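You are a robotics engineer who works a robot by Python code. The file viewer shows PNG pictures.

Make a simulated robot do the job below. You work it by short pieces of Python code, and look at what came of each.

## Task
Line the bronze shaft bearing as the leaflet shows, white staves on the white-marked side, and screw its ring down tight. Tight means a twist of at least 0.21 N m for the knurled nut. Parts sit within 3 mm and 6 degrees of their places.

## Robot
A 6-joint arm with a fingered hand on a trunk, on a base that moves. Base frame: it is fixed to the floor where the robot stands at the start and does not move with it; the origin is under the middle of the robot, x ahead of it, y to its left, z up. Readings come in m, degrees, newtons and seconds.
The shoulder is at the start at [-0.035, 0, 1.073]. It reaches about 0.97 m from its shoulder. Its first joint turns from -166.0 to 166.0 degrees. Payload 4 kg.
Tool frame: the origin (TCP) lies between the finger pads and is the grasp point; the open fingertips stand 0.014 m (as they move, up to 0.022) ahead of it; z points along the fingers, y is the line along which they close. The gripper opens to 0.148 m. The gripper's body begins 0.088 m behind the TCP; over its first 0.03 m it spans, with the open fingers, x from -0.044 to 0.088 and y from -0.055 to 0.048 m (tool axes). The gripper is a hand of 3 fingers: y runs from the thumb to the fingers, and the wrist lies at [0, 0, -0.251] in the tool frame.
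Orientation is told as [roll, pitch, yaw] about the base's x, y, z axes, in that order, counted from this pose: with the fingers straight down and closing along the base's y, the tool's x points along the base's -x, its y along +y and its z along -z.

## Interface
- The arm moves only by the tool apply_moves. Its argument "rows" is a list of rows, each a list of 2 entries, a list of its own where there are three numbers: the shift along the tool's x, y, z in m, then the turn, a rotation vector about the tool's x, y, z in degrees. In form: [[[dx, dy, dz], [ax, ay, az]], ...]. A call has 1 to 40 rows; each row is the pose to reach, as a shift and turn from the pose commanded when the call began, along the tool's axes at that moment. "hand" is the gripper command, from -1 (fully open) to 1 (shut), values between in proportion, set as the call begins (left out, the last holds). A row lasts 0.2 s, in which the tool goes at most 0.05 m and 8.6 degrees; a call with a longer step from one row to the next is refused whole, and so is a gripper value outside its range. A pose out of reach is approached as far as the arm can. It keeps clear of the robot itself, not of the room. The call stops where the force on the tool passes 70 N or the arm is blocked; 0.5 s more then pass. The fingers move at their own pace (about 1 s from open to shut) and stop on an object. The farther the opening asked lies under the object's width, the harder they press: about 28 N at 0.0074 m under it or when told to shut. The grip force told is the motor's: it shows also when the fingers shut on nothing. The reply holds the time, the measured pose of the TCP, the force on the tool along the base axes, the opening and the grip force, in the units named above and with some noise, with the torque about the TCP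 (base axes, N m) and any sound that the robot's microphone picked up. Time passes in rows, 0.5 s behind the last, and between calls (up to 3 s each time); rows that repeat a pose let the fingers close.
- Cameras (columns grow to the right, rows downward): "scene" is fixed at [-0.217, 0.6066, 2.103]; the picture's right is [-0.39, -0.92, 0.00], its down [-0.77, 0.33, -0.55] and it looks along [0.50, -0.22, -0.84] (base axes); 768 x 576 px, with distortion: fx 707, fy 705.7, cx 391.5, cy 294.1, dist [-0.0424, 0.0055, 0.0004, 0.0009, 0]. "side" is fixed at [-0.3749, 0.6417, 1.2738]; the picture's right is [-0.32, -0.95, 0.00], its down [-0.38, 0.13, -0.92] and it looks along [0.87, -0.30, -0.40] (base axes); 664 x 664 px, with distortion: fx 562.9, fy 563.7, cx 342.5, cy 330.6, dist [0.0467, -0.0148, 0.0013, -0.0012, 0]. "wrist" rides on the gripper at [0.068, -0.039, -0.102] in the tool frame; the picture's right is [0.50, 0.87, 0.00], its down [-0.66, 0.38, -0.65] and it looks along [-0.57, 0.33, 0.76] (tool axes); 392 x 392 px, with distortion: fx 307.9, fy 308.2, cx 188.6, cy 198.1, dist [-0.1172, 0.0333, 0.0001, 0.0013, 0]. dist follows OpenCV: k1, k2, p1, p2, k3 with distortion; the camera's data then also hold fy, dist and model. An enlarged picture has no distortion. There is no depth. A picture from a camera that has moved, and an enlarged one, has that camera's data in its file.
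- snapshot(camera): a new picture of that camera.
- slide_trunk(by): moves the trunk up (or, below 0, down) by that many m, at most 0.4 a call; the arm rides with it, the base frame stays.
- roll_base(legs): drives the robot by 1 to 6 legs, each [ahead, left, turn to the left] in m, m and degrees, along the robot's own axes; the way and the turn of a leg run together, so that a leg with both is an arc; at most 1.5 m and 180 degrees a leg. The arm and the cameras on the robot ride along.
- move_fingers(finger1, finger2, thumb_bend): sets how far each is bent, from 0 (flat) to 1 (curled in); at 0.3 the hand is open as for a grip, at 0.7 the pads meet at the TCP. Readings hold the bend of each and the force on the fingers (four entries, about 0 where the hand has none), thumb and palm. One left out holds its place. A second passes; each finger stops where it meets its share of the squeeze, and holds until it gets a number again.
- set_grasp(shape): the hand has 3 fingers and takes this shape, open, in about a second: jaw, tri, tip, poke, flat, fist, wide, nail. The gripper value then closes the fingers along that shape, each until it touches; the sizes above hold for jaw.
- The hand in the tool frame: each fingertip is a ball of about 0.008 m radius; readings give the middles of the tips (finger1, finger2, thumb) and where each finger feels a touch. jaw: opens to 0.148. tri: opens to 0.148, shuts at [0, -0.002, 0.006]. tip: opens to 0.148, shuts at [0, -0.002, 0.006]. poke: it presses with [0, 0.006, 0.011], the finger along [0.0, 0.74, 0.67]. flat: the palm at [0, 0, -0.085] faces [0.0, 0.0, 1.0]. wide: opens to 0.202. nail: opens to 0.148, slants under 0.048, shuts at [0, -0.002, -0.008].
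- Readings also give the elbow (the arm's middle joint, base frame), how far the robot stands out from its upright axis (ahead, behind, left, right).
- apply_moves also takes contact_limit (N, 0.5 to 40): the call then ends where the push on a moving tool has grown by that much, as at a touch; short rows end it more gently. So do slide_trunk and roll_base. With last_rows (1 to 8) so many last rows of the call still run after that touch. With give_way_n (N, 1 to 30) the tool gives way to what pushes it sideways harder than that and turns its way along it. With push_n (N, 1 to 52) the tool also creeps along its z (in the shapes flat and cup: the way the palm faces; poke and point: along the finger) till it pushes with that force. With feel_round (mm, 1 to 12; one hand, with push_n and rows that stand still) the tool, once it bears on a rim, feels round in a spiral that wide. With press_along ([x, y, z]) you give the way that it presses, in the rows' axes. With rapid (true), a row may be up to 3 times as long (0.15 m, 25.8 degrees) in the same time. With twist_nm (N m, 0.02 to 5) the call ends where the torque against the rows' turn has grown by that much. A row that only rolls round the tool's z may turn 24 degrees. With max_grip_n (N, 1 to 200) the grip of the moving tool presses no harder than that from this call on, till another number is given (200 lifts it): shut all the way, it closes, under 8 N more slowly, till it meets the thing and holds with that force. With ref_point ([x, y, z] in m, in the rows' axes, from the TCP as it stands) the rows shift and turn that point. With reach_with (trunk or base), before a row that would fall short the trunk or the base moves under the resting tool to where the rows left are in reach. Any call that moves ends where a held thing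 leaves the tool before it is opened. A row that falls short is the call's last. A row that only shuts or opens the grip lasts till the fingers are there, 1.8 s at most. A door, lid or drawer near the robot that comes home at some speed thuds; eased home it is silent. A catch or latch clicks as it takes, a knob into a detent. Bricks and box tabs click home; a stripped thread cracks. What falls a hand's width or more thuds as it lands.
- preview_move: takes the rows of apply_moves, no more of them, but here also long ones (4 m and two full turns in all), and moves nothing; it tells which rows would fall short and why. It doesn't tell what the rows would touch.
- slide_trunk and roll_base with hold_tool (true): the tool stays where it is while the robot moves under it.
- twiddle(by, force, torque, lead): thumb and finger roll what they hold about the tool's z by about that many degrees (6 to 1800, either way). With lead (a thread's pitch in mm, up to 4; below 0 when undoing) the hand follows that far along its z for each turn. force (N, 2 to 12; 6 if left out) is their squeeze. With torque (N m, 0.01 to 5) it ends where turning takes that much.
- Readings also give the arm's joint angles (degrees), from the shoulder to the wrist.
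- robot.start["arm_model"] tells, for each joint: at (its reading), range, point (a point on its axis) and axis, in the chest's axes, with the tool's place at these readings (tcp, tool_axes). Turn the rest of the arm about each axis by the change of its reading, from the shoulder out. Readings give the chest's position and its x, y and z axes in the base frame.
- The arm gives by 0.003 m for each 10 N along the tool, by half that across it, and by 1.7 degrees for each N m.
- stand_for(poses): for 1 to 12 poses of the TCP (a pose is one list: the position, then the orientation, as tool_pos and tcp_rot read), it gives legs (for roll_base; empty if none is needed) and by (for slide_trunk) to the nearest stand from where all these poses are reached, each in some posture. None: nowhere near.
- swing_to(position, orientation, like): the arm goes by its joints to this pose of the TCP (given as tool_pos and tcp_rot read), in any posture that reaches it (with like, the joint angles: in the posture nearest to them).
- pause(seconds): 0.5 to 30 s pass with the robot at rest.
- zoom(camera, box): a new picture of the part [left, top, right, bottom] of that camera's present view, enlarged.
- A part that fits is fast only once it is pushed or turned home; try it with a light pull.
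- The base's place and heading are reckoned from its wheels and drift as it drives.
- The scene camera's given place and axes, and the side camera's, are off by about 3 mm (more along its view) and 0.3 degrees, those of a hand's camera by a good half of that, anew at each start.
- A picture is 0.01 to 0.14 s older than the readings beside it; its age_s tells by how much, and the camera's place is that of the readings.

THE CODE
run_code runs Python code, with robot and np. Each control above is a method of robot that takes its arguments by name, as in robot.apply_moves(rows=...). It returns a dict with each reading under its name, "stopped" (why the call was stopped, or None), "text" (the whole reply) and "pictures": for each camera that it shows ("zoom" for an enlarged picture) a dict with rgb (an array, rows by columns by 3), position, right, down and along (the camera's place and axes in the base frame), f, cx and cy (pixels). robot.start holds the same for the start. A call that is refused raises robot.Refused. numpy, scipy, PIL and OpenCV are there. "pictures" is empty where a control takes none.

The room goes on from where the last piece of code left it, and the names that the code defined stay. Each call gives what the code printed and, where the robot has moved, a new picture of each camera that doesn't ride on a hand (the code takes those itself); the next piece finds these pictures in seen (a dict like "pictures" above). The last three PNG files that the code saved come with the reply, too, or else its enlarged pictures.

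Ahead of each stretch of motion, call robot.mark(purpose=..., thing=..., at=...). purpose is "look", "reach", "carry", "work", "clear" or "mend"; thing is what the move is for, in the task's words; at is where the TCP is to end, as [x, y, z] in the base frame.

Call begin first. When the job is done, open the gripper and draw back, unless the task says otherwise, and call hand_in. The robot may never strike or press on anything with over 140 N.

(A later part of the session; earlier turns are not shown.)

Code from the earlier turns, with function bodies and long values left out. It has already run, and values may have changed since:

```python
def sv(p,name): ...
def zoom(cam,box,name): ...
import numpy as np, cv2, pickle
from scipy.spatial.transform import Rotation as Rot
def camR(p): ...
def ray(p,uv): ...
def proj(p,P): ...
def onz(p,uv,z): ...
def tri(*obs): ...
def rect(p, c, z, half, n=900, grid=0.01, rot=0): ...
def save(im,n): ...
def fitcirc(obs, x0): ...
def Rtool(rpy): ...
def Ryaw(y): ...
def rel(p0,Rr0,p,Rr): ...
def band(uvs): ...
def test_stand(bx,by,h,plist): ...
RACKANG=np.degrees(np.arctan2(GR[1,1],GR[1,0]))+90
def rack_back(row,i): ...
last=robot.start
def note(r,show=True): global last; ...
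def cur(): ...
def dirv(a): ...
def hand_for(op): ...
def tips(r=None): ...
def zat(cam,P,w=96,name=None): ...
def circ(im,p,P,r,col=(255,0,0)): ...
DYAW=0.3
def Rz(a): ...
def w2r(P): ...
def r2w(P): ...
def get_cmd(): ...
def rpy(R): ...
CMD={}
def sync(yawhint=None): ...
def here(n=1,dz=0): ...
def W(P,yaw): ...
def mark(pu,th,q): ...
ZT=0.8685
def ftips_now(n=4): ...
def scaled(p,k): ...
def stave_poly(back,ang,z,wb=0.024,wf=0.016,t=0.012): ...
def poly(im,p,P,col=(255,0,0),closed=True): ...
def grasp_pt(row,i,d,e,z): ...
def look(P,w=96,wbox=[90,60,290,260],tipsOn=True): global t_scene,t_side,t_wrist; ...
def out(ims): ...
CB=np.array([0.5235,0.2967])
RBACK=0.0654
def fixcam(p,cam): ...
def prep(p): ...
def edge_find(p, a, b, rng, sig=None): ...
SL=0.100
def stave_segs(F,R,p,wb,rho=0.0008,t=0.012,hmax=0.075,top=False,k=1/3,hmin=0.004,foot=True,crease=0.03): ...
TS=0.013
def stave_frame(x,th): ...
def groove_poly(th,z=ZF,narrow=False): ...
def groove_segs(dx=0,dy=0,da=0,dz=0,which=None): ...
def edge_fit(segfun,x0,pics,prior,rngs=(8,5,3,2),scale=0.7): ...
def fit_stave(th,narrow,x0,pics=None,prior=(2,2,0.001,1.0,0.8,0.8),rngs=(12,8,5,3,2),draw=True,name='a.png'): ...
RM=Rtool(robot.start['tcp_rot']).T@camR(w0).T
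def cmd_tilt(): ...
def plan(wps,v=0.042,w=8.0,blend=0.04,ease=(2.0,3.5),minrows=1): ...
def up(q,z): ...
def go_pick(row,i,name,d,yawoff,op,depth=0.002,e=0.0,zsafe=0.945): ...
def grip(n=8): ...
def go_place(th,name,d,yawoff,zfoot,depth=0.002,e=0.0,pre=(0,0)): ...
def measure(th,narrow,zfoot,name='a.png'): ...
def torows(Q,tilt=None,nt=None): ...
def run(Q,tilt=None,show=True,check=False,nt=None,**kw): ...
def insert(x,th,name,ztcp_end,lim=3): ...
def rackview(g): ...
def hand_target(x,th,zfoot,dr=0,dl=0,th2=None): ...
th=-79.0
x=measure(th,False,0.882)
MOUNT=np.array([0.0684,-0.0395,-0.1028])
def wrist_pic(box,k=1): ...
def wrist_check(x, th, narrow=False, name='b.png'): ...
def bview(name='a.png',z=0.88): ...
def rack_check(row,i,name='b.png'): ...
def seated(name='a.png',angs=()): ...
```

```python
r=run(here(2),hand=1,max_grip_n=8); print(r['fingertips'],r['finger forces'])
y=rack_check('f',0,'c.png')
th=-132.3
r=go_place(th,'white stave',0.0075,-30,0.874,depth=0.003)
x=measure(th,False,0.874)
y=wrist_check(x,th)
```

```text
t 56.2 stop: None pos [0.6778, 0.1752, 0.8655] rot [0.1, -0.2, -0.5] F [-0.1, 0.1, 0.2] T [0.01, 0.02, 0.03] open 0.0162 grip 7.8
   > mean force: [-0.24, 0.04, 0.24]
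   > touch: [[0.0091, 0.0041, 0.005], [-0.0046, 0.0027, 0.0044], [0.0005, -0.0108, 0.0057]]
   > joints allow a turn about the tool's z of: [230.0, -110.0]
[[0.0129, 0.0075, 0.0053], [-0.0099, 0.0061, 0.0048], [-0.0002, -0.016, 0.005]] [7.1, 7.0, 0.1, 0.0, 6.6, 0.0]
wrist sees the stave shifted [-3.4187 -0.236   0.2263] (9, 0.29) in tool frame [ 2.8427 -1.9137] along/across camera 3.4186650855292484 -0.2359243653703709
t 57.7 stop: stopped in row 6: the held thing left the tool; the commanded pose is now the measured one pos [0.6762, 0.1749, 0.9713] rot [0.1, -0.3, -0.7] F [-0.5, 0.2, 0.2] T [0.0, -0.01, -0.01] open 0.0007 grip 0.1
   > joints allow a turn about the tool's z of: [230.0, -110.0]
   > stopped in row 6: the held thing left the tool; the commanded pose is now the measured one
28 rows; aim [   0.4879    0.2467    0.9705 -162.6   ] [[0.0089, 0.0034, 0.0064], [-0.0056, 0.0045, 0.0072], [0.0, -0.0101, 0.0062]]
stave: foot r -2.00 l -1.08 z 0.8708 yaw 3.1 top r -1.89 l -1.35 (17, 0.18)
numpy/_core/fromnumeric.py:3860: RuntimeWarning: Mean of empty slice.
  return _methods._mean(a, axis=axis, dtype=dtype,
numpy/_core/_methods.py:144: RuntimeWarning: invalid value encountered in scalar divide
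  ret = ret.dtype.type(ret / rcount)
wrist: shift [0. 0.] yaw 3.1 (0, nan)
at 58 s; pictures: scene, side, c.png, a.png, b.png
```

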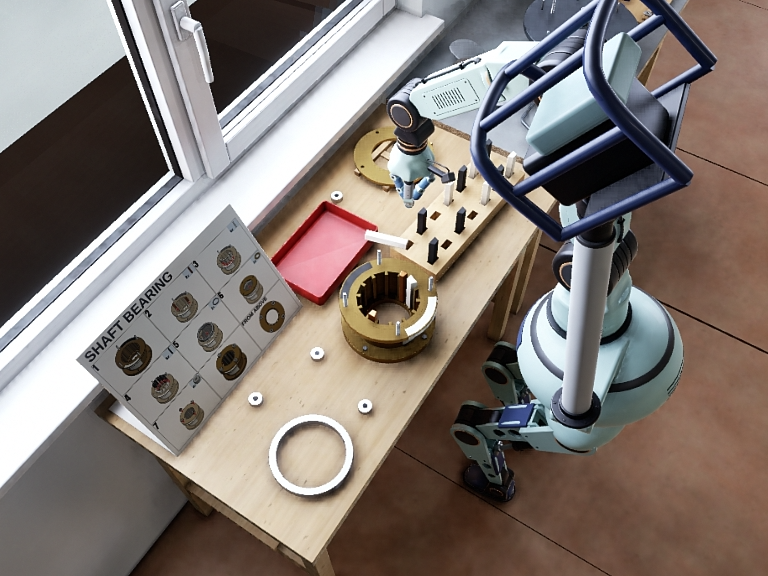

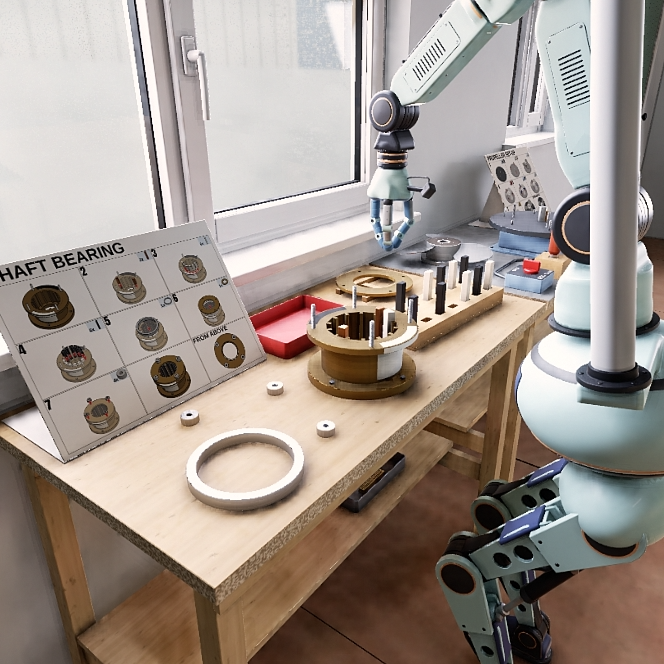

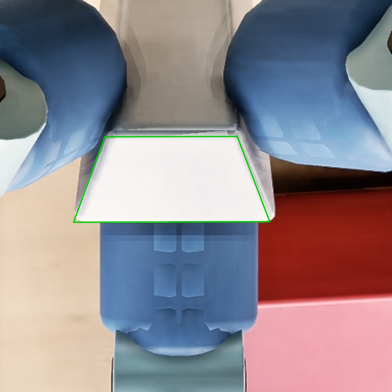

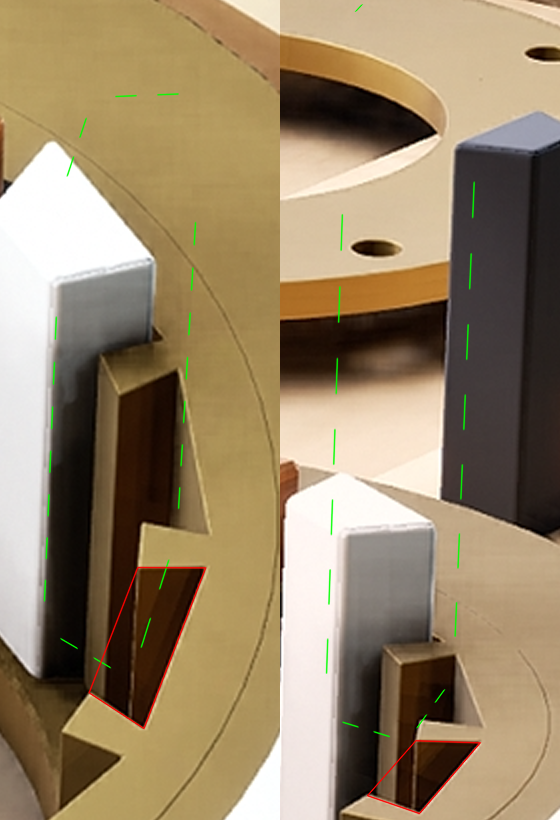

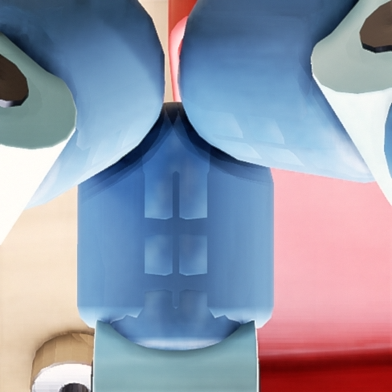

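```python
m1=zoom('scene',[335,205,431,277],'a.png'); m2=zoom('side',[315,270,411,366],'b.png')
w=robot.snapshot(camera='wrist')['pictures']['wrist'];sv(scaled(w,2),'c.png')
print(last['text'])
```

```text
time_s: 57.7
tool_pos: [0.6762, 0.1749, 0.9713]
tcp_rot: [0.1, -0.3, -0.7]
wrist_force: [-0.5, 0.2, 0.2]
ft_torque: [0.0, -0.01, -0.01]
opening: 0.0007
grasp_force: 0.1
shape: jaw
bend: [0.69, 0.7, 0.69]
finger forces: [0.0, 0.0, 0.1, 0.0, 0.0, 0.1]
fingertips: [[0.0089, 0.0034, 0.0064], [-0.0056, 0.0045, 0.0072], [0.0, -0.0101, 0.0062]]
joint angles: [7.5, 3.7, 0.0, 119.2, 1.7, 47.1, -59.7]
elbow: [0.429, 0.0331, 1.4266]
joints allow a turn about the tool's z of: [230.0, -110.0]
trunk travel left (down, up): [-0.225, 0.092]
robot x, y, heading: [0.3583, -0.0166, 38.0]
stands out: [0.419, 0.302, 0.335, 0.26]
chest position: [0.306, -0.052, 1.0783]
chest axes: [[0.7759, 0.6077, -0.1695], [-0.6166, 0.7873, 0.0003], [0.1336, 0.1043, 0.9855]]
stopped in row 6: the held thing left the tool; the commanded pose is now the measured one
at 58 s; pictures: a.png, b.png, c.png
```

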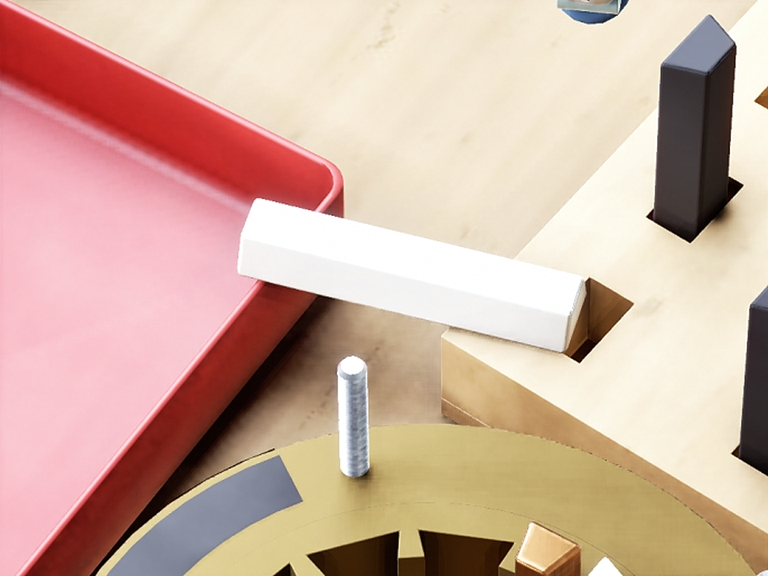

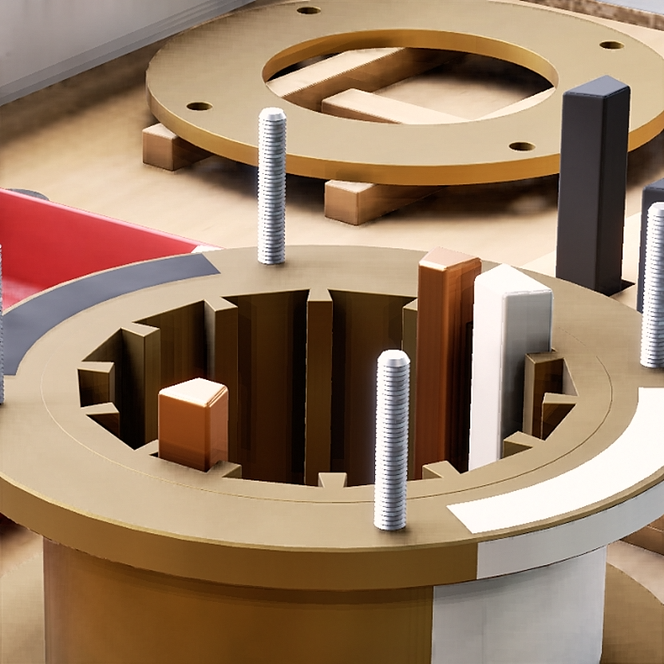

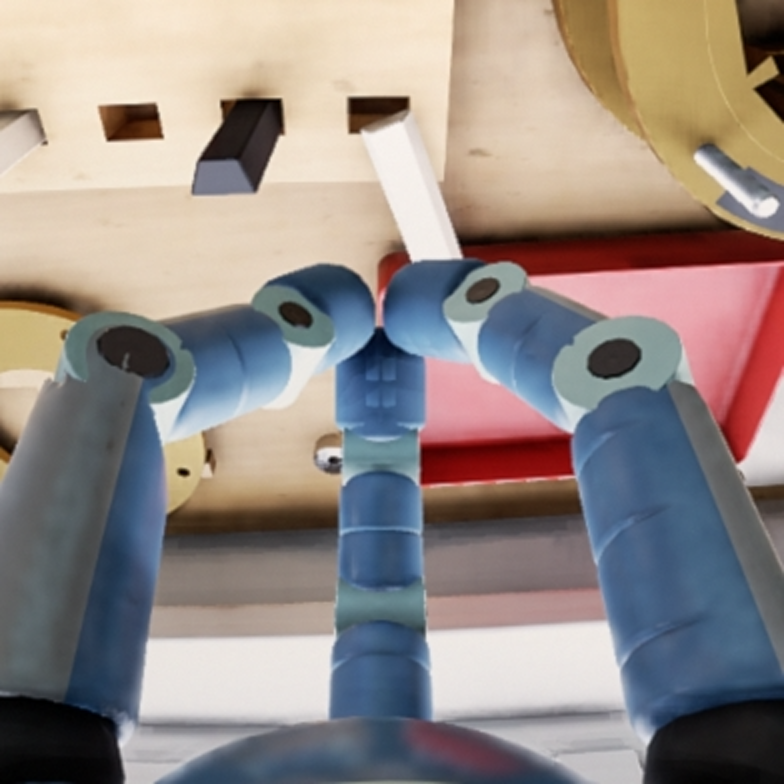

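```python
# in-hand pose of the grip that held (measured over the groove at -79)
xC=np.array([-1.64,0.84,0.8822,-2.3,-0.99,-0.09]); F,R=stave_frame(xC,-79.0)
ph=r2w([0.5334,0.2332,0.9779]);Rh=Rz(DYAW)@Rot.from_rotvec(np.radians([-5.0842,-2.2237,0])).as_matrix()@Ryaw(-96.9983)
cpt=ph+Rh@[0,0,0.004]
print('contact centre in the stave frame (n,l,h)',R.T@(cpt-F),'tool z in stave frame',R.T@Rh[:,2],'finger2 dir',np.degrees(np.arctan2(*(R.T@Rh@[-0.866,0.5,0])[1::-1])))
for t in [[0.0076,0.0033,0.0034],[-0.006,0.0065,0.0041],[0.0003,-0.0045,0.0039],[0.0128,0.0021,0.0027],[-0.0117,0.0086,0.0057],[-0.0001,-0.0116,0.0026]]: print(R.T@(ph+Rh@t-F))
im,tp,inv=rect(fixcam(m1,'scene'),(0.71,0.225),0.811,0.075,n=800);save(im,'a.png')
im,tp,inv=rect(fixcam(m1,'scene'),(0.71,0.225),0.798,0.075,n=800);save(im,'b.png')
```

```text
contact centre in the stave frame (n,l,h) [-0.001  -0.0042  0.0923] tool z in stave frame [ 0.1001  0.0164 -0.9948] finger2 dir 14.65734617142327
[-0.0075  0.001   0.0923]
[0.0065 0.0005 0.093 ]
[-0.0025 -0.0085  0.0921]
[-0.0129  0.0012  0.0925]
[0.0126 0.001  0.092 ]
[-0.0041 -0.0154  0.0932]
at 58 s; pictures: a.png, b.png
```

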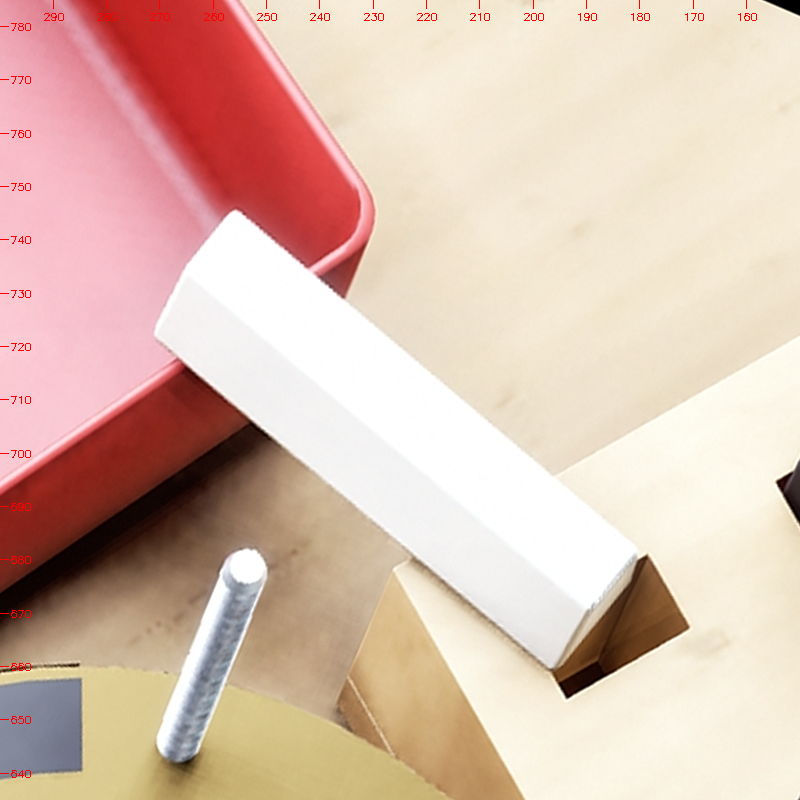

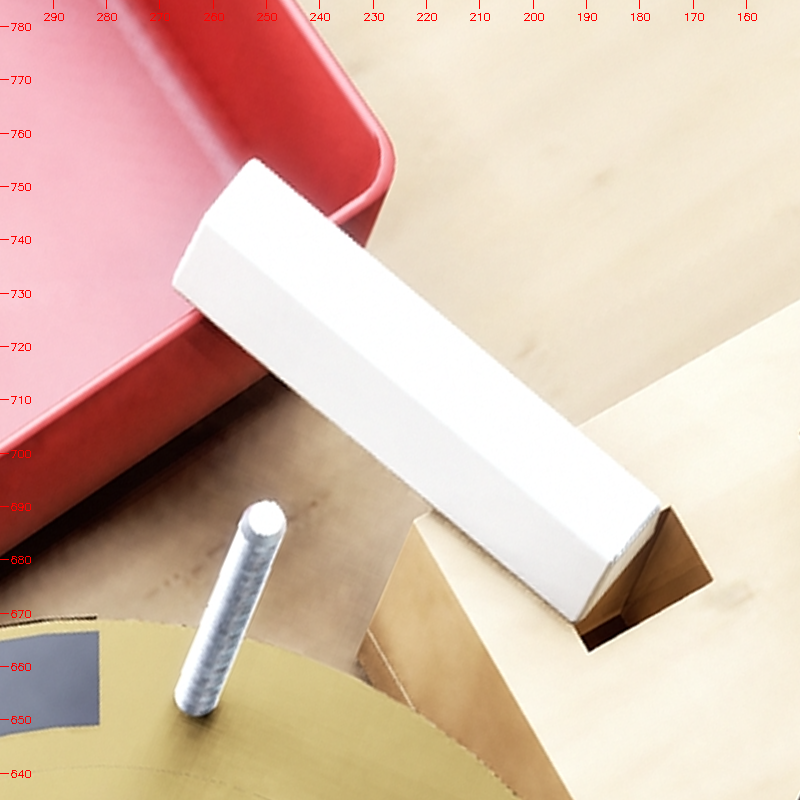

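```python
g=grasp_pt('n',6,0.0065,-0.0045,ZT-0.009); q=W(g,RACKANG)
mark('reach','white stave',q)
Q=plan([up(q,0.95),q],blend=0.04,ease=(2.0,4))
r=run(Q,hand=hand_for(0.042),check=True);print(q,r['fingertips'])
y=rack_check('n',6)
```

```text
t 61.0 stop: None pos [0.7813, -0.1506, 0.8591] rot [-0.2, 0.0, 29.5] F [-0.7, 0.3, 0.4] T [0.0, -0.01, 0.01] open 0.0416 grip 0.1
   > joints allow a turn about the tool's z of: [310.0, -20.0]
[ 0.7812 -0.1498  0.859  29.4618] [[0.0245, 0.0143, 0.0067], [-0.0249, 0.0148, 0.0055], [0.0003, -0.028, 0.0064]]
wrist sees the stave shifted [-1.0003 -1.5308 -0.1489] (10, 0.3) in tool frame [ 1.0003 -1.5308] along/across camera 1.6316870291272823 -0.8255589012391709
at 61 s; pictures: scene, side, b.png
```

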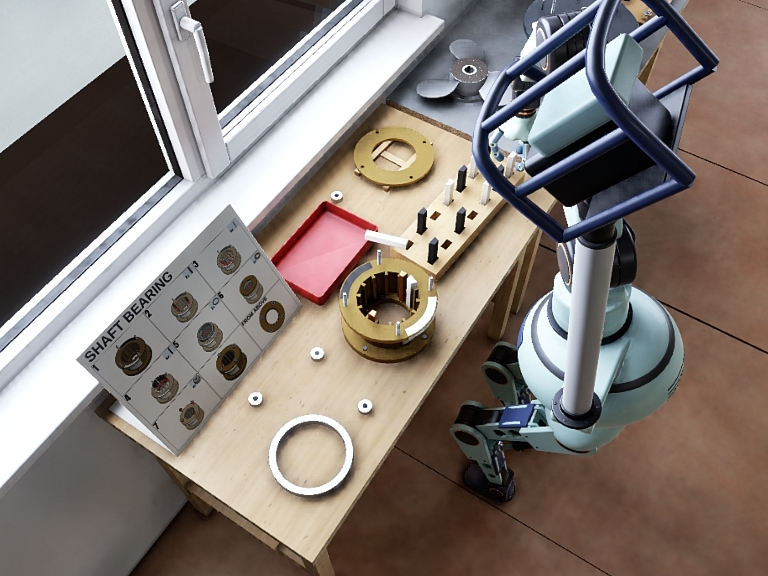

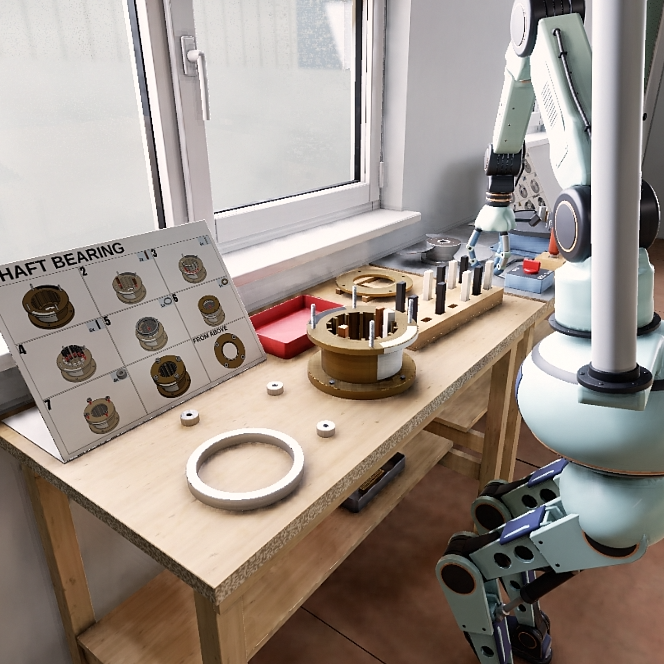

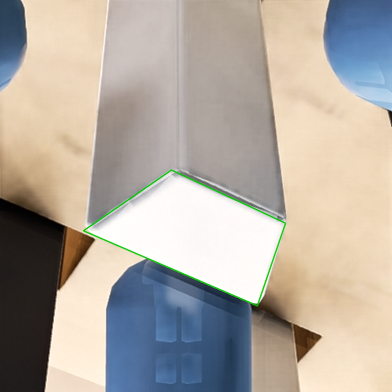

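```python
q=here()[0]; q[:3]+=CMD['R']@[-0.001,-0.0013,0]
r=run(np.array([q]*7),hand=1,max_grip_n=10); print(r['fingertips'],r['finger forces'])
y=rack_check('n',6)
pb=zat('side',g,96,'a.png')
```

```text
t 62.8 stop: None pos [0.7834, -0.1507, 0.8601] rot [-0.2, 0.0, 29.5] F [-0.3, 0.2, 1.4] T [-0.02, 0.01, -0.02] open 0.0105 grip 10.3
   > mean force: [-0.05, -0.21, 0.05]
   > touch: [[0.0072, 0.0055, 0.0054], [-0.0071, 0.005, 0.0058], [-0.0022, -0.0059, 0.0051]]
   > joints allow a turn about the tool's z of: [310.0, -20.0]
[[0.0122, 0.0034, 0.0057], [-0.0136, 0.0066, 0.0062], [-0.0003, -0.0107, 0.0051]] [8.7, 9.5, 0.1, 0.0, 5.6, 0.0]
wrist sees the stave shifted [ 0.027  -1.8897  2.5388] (10, 0.8) in tool frame [-0.027  -1.8897] along/across camera 0.921477594913564 -1.649966933715516
at 63 s; pictures: scene, side, b.png, a.png
```

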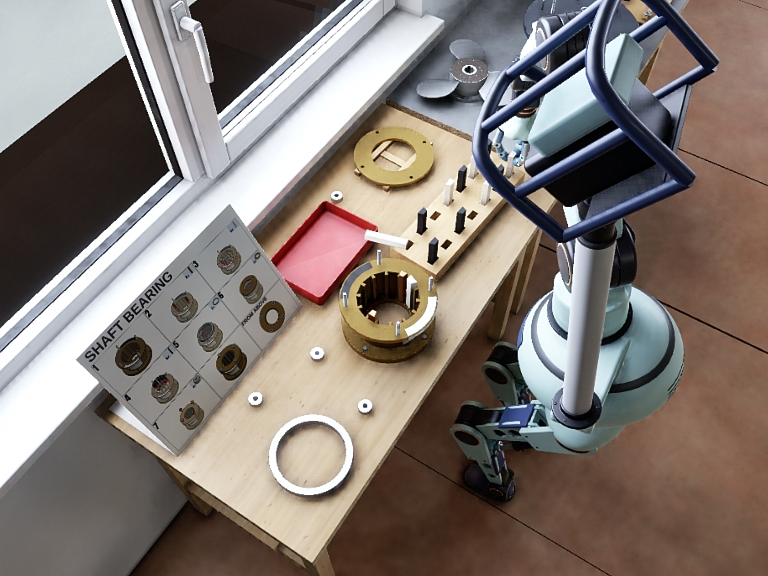

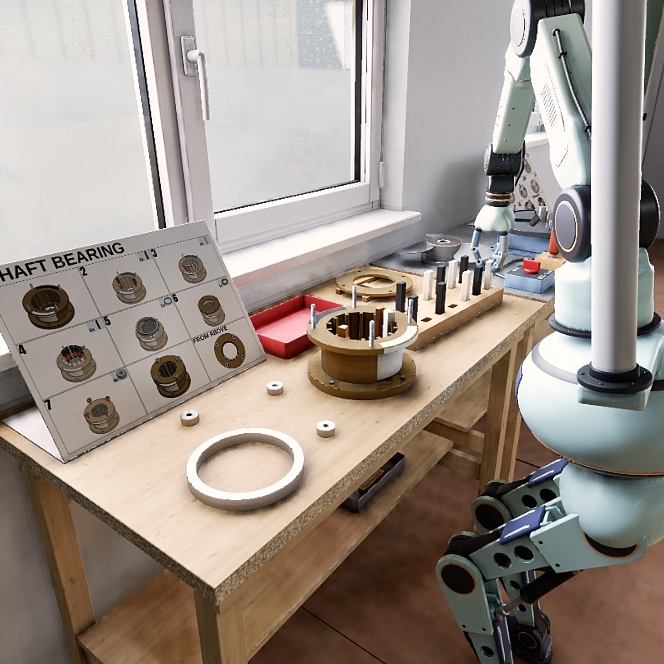

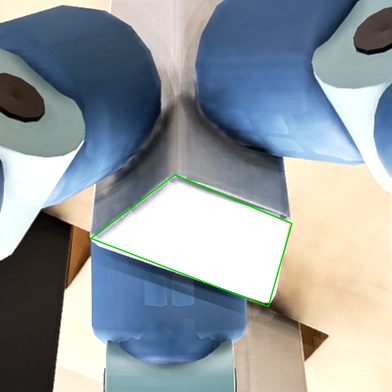

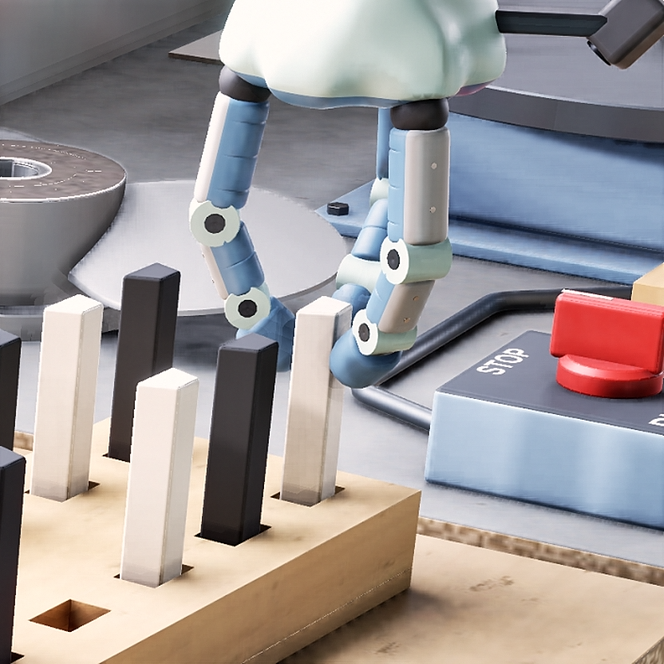

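```python
q0=here()[0]
mark('work','white stave',q0)
r=run(np.array([q0-[0,0,0.0012*k,0] for k in range(1,6)]),contact_limit=9); print(r['fingertips'],r['finger forces'],CMD['p'],q0)
y=rack_check('n',6)
pb=zat('side',g,96,'a.png')
```

```text
t 64.0 stop: None pos [0.7829, -0.151, 0.8563] rot [-0.3, -0.1, 29.5] F [0.2, -0.4, 6.6] T [0.0, 0.01, 0.0] open 0.0106 grip 10.1
   > touch: [[0.0053, 0.0055, 0.0059], [-0.0079, 0.0053, 0.0056], [-0.0025, -0.0054, 0.0037]]
   > joints allow a turn about the tool's z of: [310.0, -20.0]
[[0.0122, 0.0034, 0.0057], [-0.0134, 0.0052, 0.0064], [0.0002, -0.0094, 0.0036]] [10.7, 11.6, 0.0, 0.0, 6.5, 0.1] [ 0.7827 -0.1505  0.853 ] [ 0.7827 -0.1505  0.859  29.4618]
wrist sees the stave shifted [-2.9221 -3.1917  4.2836] (8, 0.46) in tool frame [ 2.9221 -3.1917] along/across camera 4.126371052985778 -1.302987861620569
at 64 s; pictures: scene, side, b.png, a.png
```

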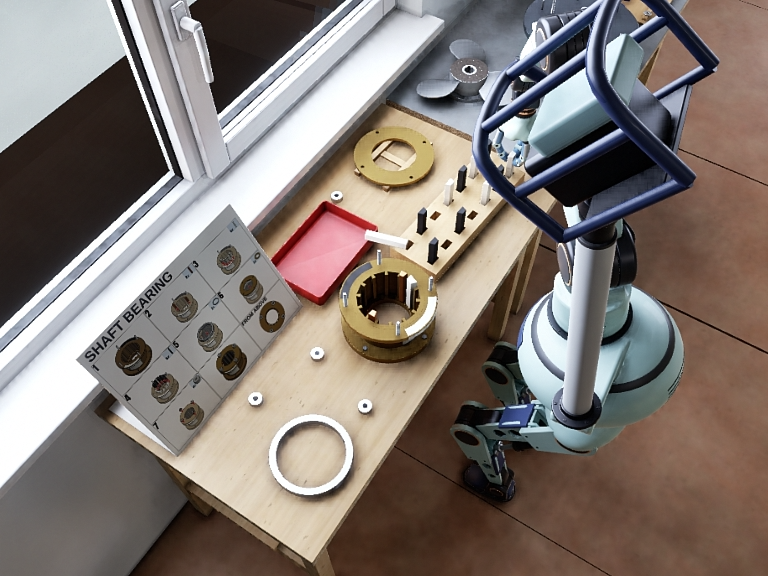

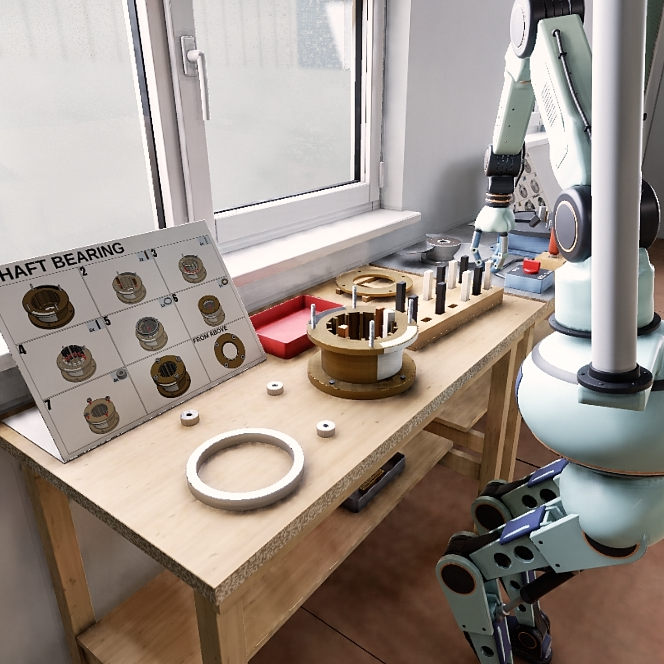

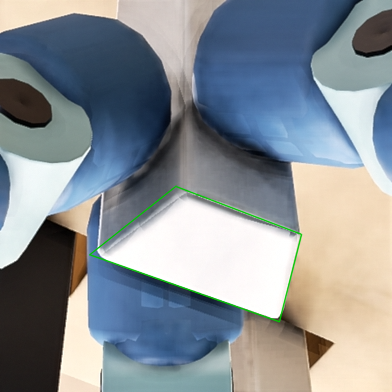

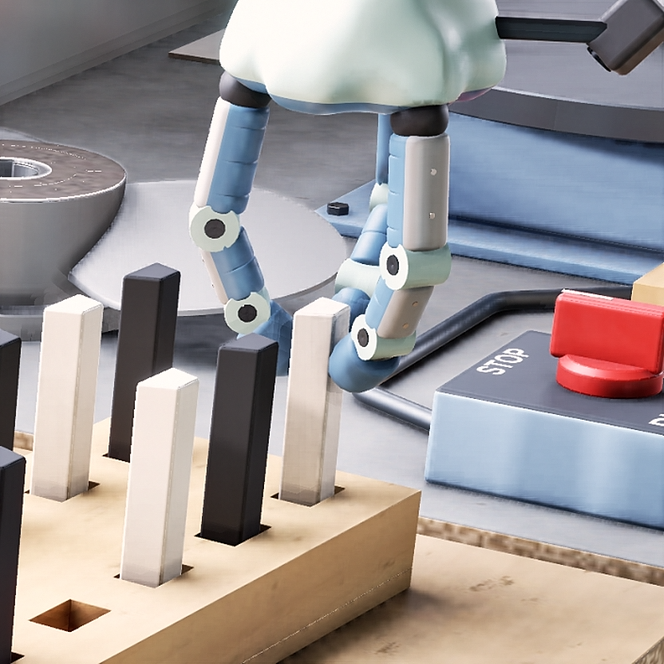

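```python
q0=here()[0]
mark('carry','white stave',up(q0,0.883))
r=run(plan([up(q0,0.881)],v=0.012,ease=(1,1.5))); print(r['fingertips'],r['finger forces'])
p=wrist_pic([120,90,270,240]);sv(p,'b.png')
pb=zat('side',g,96,'a.png')
```

```text
t 65.1 stop: None pos [0.7818, -0.1507, 0.8817] rot [-0.2, -0.1, 29.5] F [0.0, 0.5, 0.2] T [0.01, 0.03, -0.01] open 0.0102 grip 10.1
   > touch: [[0.0064, 0.0051, 0.0053], [-0.0084, 0.0054, 0.007], [-0.0017, -0.005, 0.004]]
   > joints allow a turn about the tool's z of: [310.0, -20.0]
[[0.011, 0.0047, 0.0053], [-0.0128, 0.0065, 0.0058], [0.0002, -0.0094, 0.0036]] [10.8, 11.6, 0.0, 0.1, 4.5, 0.0]
at 65 s; pictures: scene, side, b.png, a.png
```

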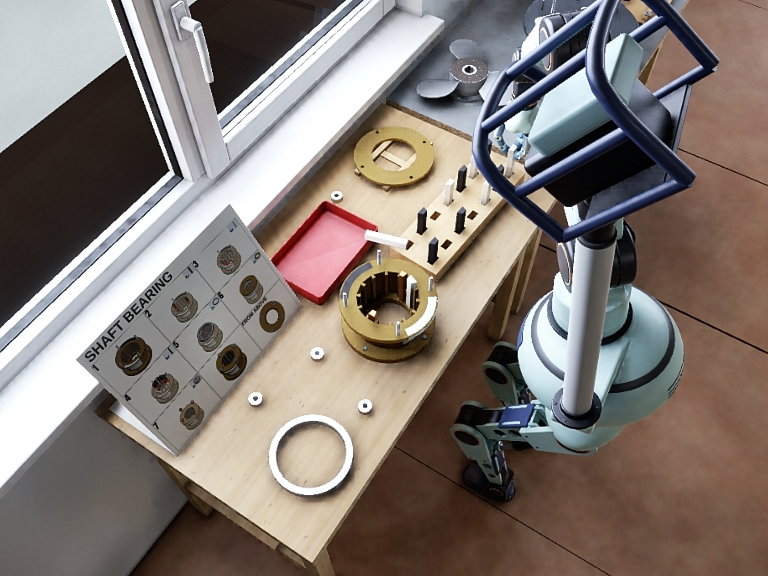

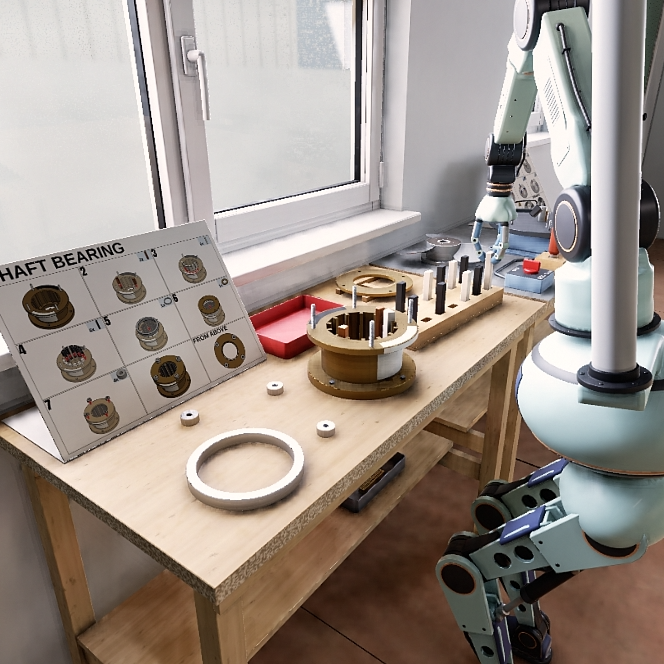

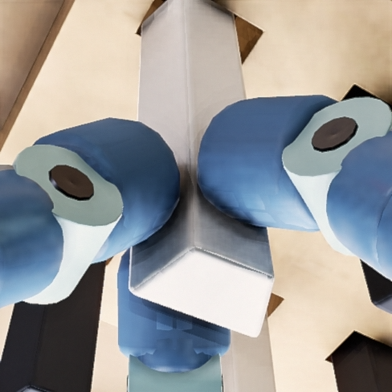

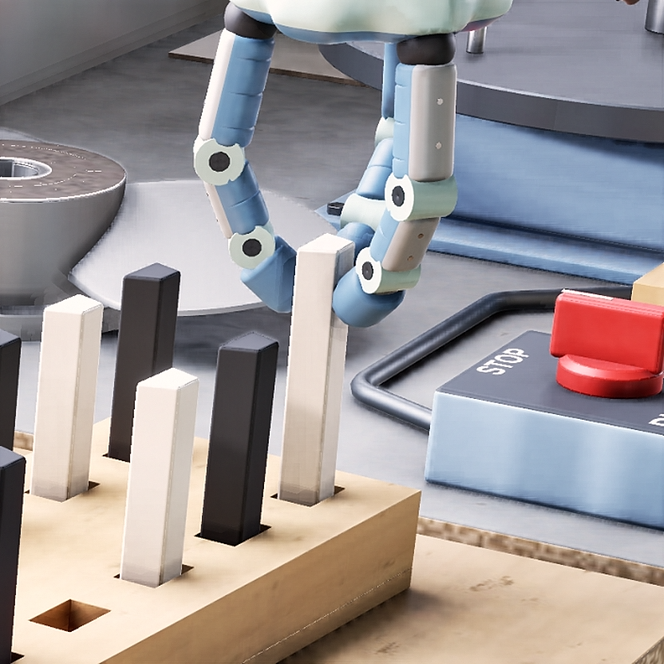

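```python
def measure(th,narrow,zfoot,name='a.png',yaws=(0,)):
    pics=None;best=[]
    for yw in yaws:
        x,inf,pics=fit_stave(th,narrow,[0,0,zfoot,yw,0,0],pics,prior=(3,3,0.0015,2.5,1.5,1.5),rngs=(18,12,8,5,3,2),draw=False); best.append((inf[1]-0.03*inf[0],x))
    x=min(best,key=lambda b:b[0])[1]
    x,inf,pics=fit_stave(th,narrow,x,pics,prior=(2,2,0.002,2,1.5,1.5),rngs=(5,3,2),name=name)
    print('stave: foot r %.2f l %.2f z %.4f yaw %.1f top r %.2f l %.2f'%tuple(x),inf); return x
def wrist_check(x,th,narrow=False,name='b.png'):
    top=np.r_[CB+(RBACK-0.0065+x[4]/1e3)*dirv(th)+x[5]/1e3*dirv(th+90),x[2]+SL]
    p0_=wrist_pic([96,96,296,296]); u,v=proj(p0_,top)*200/392+96
    p=wrist_pic([int(u-50),int(v-54),int(u+50),int(v+46)]); wb,wf=(0.016,0.0098) if narrow else (0.024,0.0152)
    def P4(y):
        c=top[:2]+y[0]/1e3*dirv(th)+y[1]/1e3*dirv(th+90); return stave_poly(c+0.0062*dirv(th+y[2]),th+y[2],top[2],wb-0.0006,wf-0.0004,0.0124)
    def sf(y,k):
        P=P4(y);S=[]
        for j,n in enumerate((5,2,3,2)):
            A,B=P[j],P[(j+1)%4];f=np.linspace(0.1,0.9,n+1);S+=[[A+(B-A)*a,A+(B-A)*b] for a,b in zip(f[:-1],f[1:])]
        return proj(p,np.array(S))
    Rw=Rz(DYAW)@CMD['R'];best=[]
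    for al in (1.5,3.5):
        b=(Rw@np.array([0.866,-0.5,0]))[:2]*al
        y,M,inf=edge_fit(sf,[b@dirv(th),b@dirv(th+90),x[3]],[p],[2,2,5],rngs=(20,12,8,4,3));best.append((inf[1]-0.05*inf[0],y,inf))
    _,y,inf=min(best,key=lambda b:b[0])
    im=p['rgb'].copy();poly(im,p,P4(y),(0,200,0));save(im,name);print('wrist: shift',y[:2],'yaw %.1f'%y[2],inf);return y
th=-132.3
r=go_place(th,'white stave',0.0065,-4,0.884,depth=0.011,e=-0.005)
if not r['stopped']:
    x=measure(th,False,0.884,yaws=(0,6)); y=wrist_check(x,th)
```

```text
t 71.2 stop: None pos [0.4829, 0.2496, 0.9727] rot [-0.1, -0.2, -136.6] F [0.4, -0.6, -0.1] T [0.01, 0.04, -0.02] open 0.0103 grip 10.0
   > touch: [[0.0059, 0.0054, 0.0066], [-0.008, 0.0052, 0.0061], [-0.002, -0.0042, 0.0043]]
   > joints allow a turn about the tool's z of: [50.0, -280.0]
28 rows; aim [   0.4836    0.2493    0.9725 -136.6   ] [[0.0113, 0.0046, 0.0055], [-0.0128, 0.0065, 0.0058], [-0.0001, -0.0094, 0.0054]]
stave: foot r 1.21 l 0.44 z 0.8854 yaw -1.9 top r 1.25 l 1.83 (40, 0.27)
wrist: shift [-3.6445 -1.7573] yaw 2.2 (9, 0.42)
at 71 s; pictures: scene, side, a.png, b.png
```

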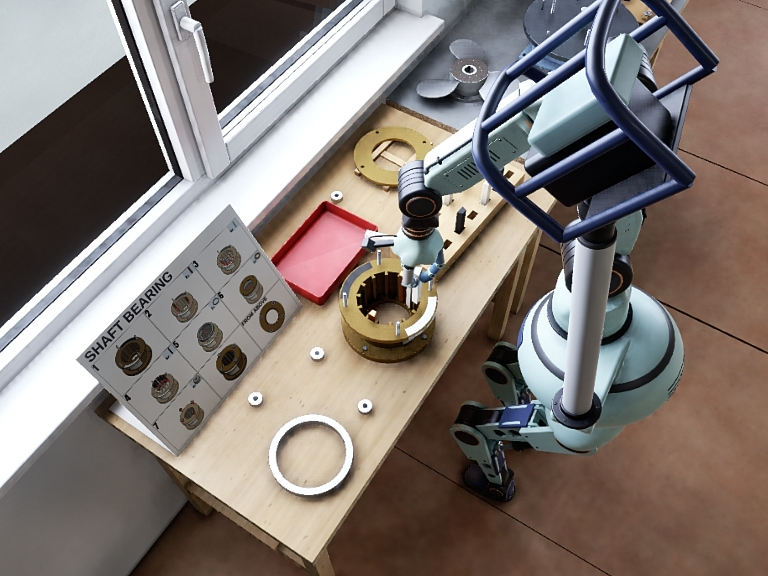

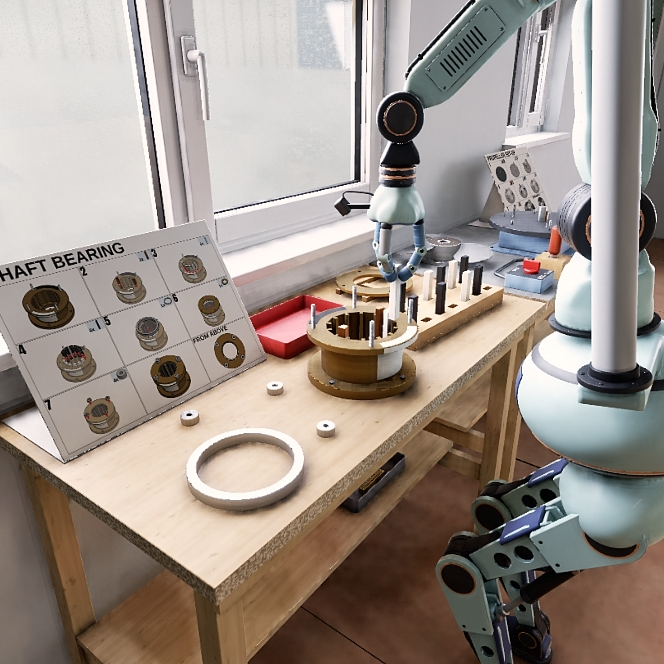

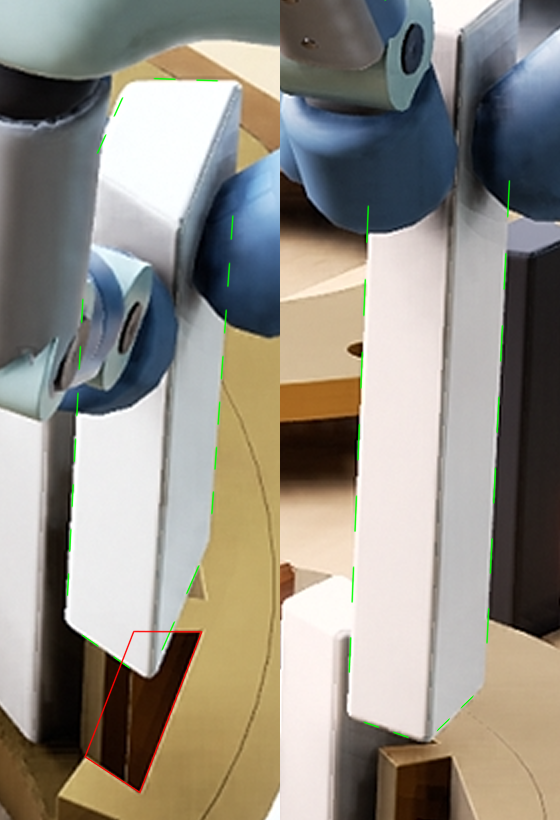

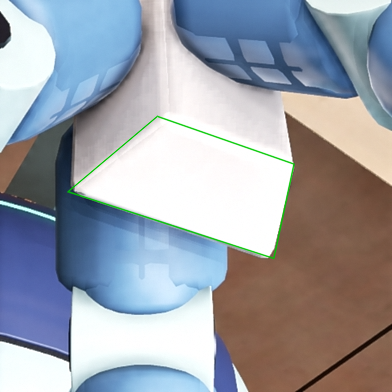

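```python
def wrist_check(x,th,narrow=False,name='b.png'):
    top=np.r_[CB+(RBACK-0.0065+x[4]/1e3)*dirv(th)+x[5]/1e3*dirv(th+90),x[2]+SL-0.003]
    p0_=wrist_pic([96,96,296,296]); u,v=proj(p0_,top)*200/392+96
    p=wrist_pic([int(u-50),int(v-50),int(u+50),int(v+50)]); wb,wf=(0.016,0.0098) if narrow else (0.024,0.0152)
    def P4(y):
        c=top[:2]+y[0]/1e3*dirv(th)+y[1]/1e3*dirv(th+90); m=y[3]/1e3; return stave_poly(c+(0.0065-m)*dirv(th+y[2]),th+y[2],top[2],wb-2.8*m,wf-1.4*m,0.013-2*m)
    def sf(y,k):
        P=P4(y);S=[]
        for j,n in enumerate((6,2,3,2)):
            A,B=P[j],P[(j+1)%4];f=np.linspace(0.1,0.9,n+1);S+=[[A+(B-A)*a,A+(B-A)*b] for a,b in zip(f[:-1],f[1:])]
        return proj(p,np.array(S))
    best=[]
    for yw in (-3,3):
        y,M,inf=edge_fit(sf,[0,0,x[3]+yw,0.3],[p],[2,2,5,0.3],rngs=(22,14,8,5,4,3));best.append((inf[1]-0.05*inf[0],y,inf))
    _,y,inf=min(best,key=lambda b:b[0])
    im=p['rgb'].copy();poly(im,p,P4(y),(0,200,0));save(im,name);print('wrist: shift',y[:2],'yaw %.1f inset %.2f'%(y[2],y[3]),inf);return y
def refit(x,th,yaw,narrow=False,name='a.png'):
    wb=0.016 if narrow else 0.024; k_=0.24 if narrow else 0.34
    pics=[fixcam(zat(c,np.r_[CB+0.06*dirv(th),x[2]+0.04],w),c) for c,w in (('scene',96),('side',100))]
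    x0=np.r_[x,0.0];x0[3]=yaw; F0,R0_=stave_frame(x0,th);loc=[];dl=[]
    for p in pics:
        a=(stave_segs(F0,R0_,p,wb,0.0007,TS,0.07,True,k=k_,crease=0)[0]-F0)@R0_
        m=0.0002; b=(stave_segs(F0,R0_,p,wb+2*m*(k_+np.hypot(1,k_)),0.0007+m,TS+2*m,0.07,True,k=k_,crease=0)[0]-F0)@R0_
        b[...,2]+=np.where(a[...,2]<0.002,-m,np.where(a[...,2]>0.09,m,0)); loc.append(a);dl.append((b-a)/0.2)
    def sf(x,k):
        F,R=stave_frame(x,th); return proj(pics[k],(loc[k]+x[6]*dl[k])@R.T+F)
    xx,M,inf=edge_fit(sf,x0,pics,(2,2,0.002,0.5,1.5,1.5,0.25),(5,3,2))
    print('refit: foot r %.2f l %.2f z %.4f yaw %.1f top r %.2f l %.2f glare %.2f'%tuple(xx),inf); return xx[:6]
y=wrist_check(x,th); x2=refit(x,th,y[2])
```

```text
wrist: shift [-1.4291 -0.4439] yaw 2.4 inset 0.05 (10, 0.38)
refit: foot r 1.16 l 0.79 z 0.8858 yaw 1.7 top r 1.76 l 0.75 glare 0.46 (39, 0.27)
at 71 s; pictures: b.png
```

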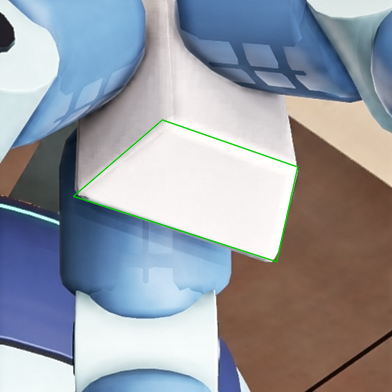

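```python
x2[3]=1.3
r=insert(x2,th,'white stave',0.881)
bview()
```

```text
t 75.5 stop: stopped in row 19: the force on the tool changed by as much as was asked; the commanded pose now lies on the row's line, as far along as the tool got pos [0.4841, 0.2516, 0.9046] rot [-0.1, -0.3, -137.7] F [0.1, 0.1, -1.1] T [0.0, 0.01, 0.01] open 0.0096 grip 10.2
   > touch: [[0.0059, 0.005, 0.0057], [-0.0076, 0.0061, 0.0063], [-0.0018, -0.0047, 0.0051]]
   > joints allow a turn about the tool's z of: [50.0, -290.0]
   > stopped in row 19: the force on the tool changed by as much as was asked; the commanded pose now lies on the row's line, as far along as the tool got
tilt [-0.2276  0.255 ] foot ends at 0.8171514854101417 [11.5, 12.6, 0.0, 0.0, 1.7, 0.1]
at 75 s; pictures: scene, side, a.png
```

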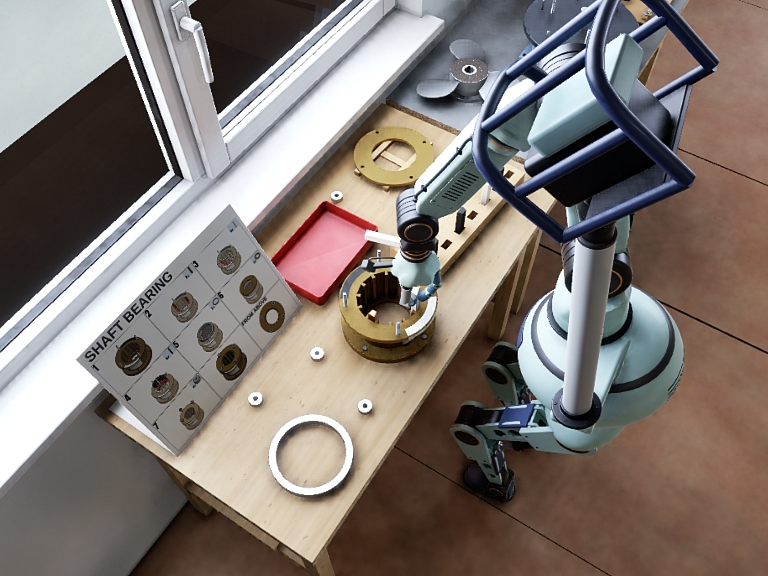

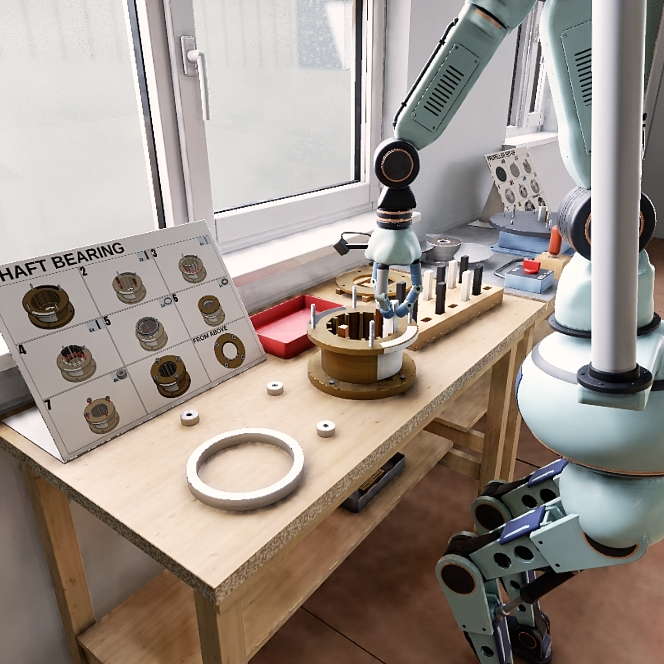

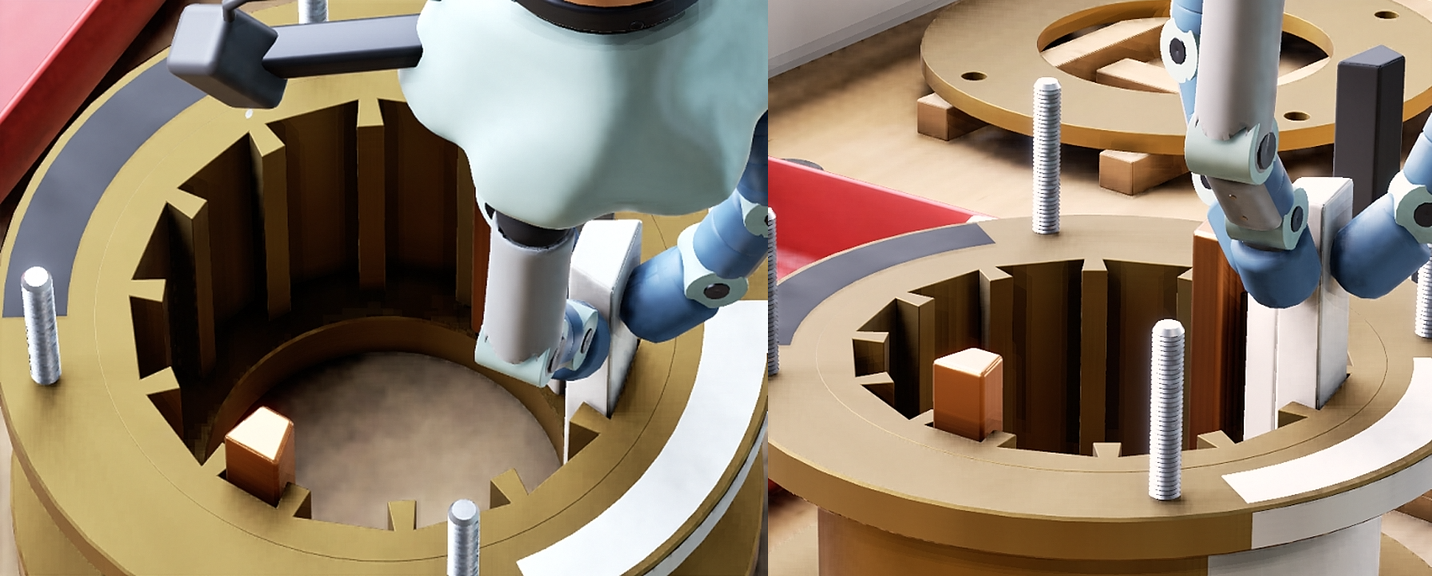

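```python
q0=here()[0]; b=up(q0,0.8805)
mark('carry','white stave',b)
r=run(np.array([q0+(b-q0)*f for f in np.linspace(0.2,1,5)]),tilt=cmd_tilt(),contact_limit=5);print(r['finger forces'])
bview()
```

```text
t 77.0 stop: None pos [0.4823, 0.2519, 0.8819] rot [-0.1, -0.3, -137.7] F [-2.5, 1.1, 0.8] T [-0.02, 0.03, 0.01] open 0.0095 grip 9.9
   > touch: [[0.0068, 0.0047, 0.0062], [-0.0079, 0.0047, 0.0062], [-0.0022, -0.0044, 0.0052]]
   > joints allow a turn about the tool's z of: [50.0, -290.0]
[11.3, 12.9, 0.0, 0.1, 2.1, 0.0]
at 77 s; pictures: scene, side, a.png
```

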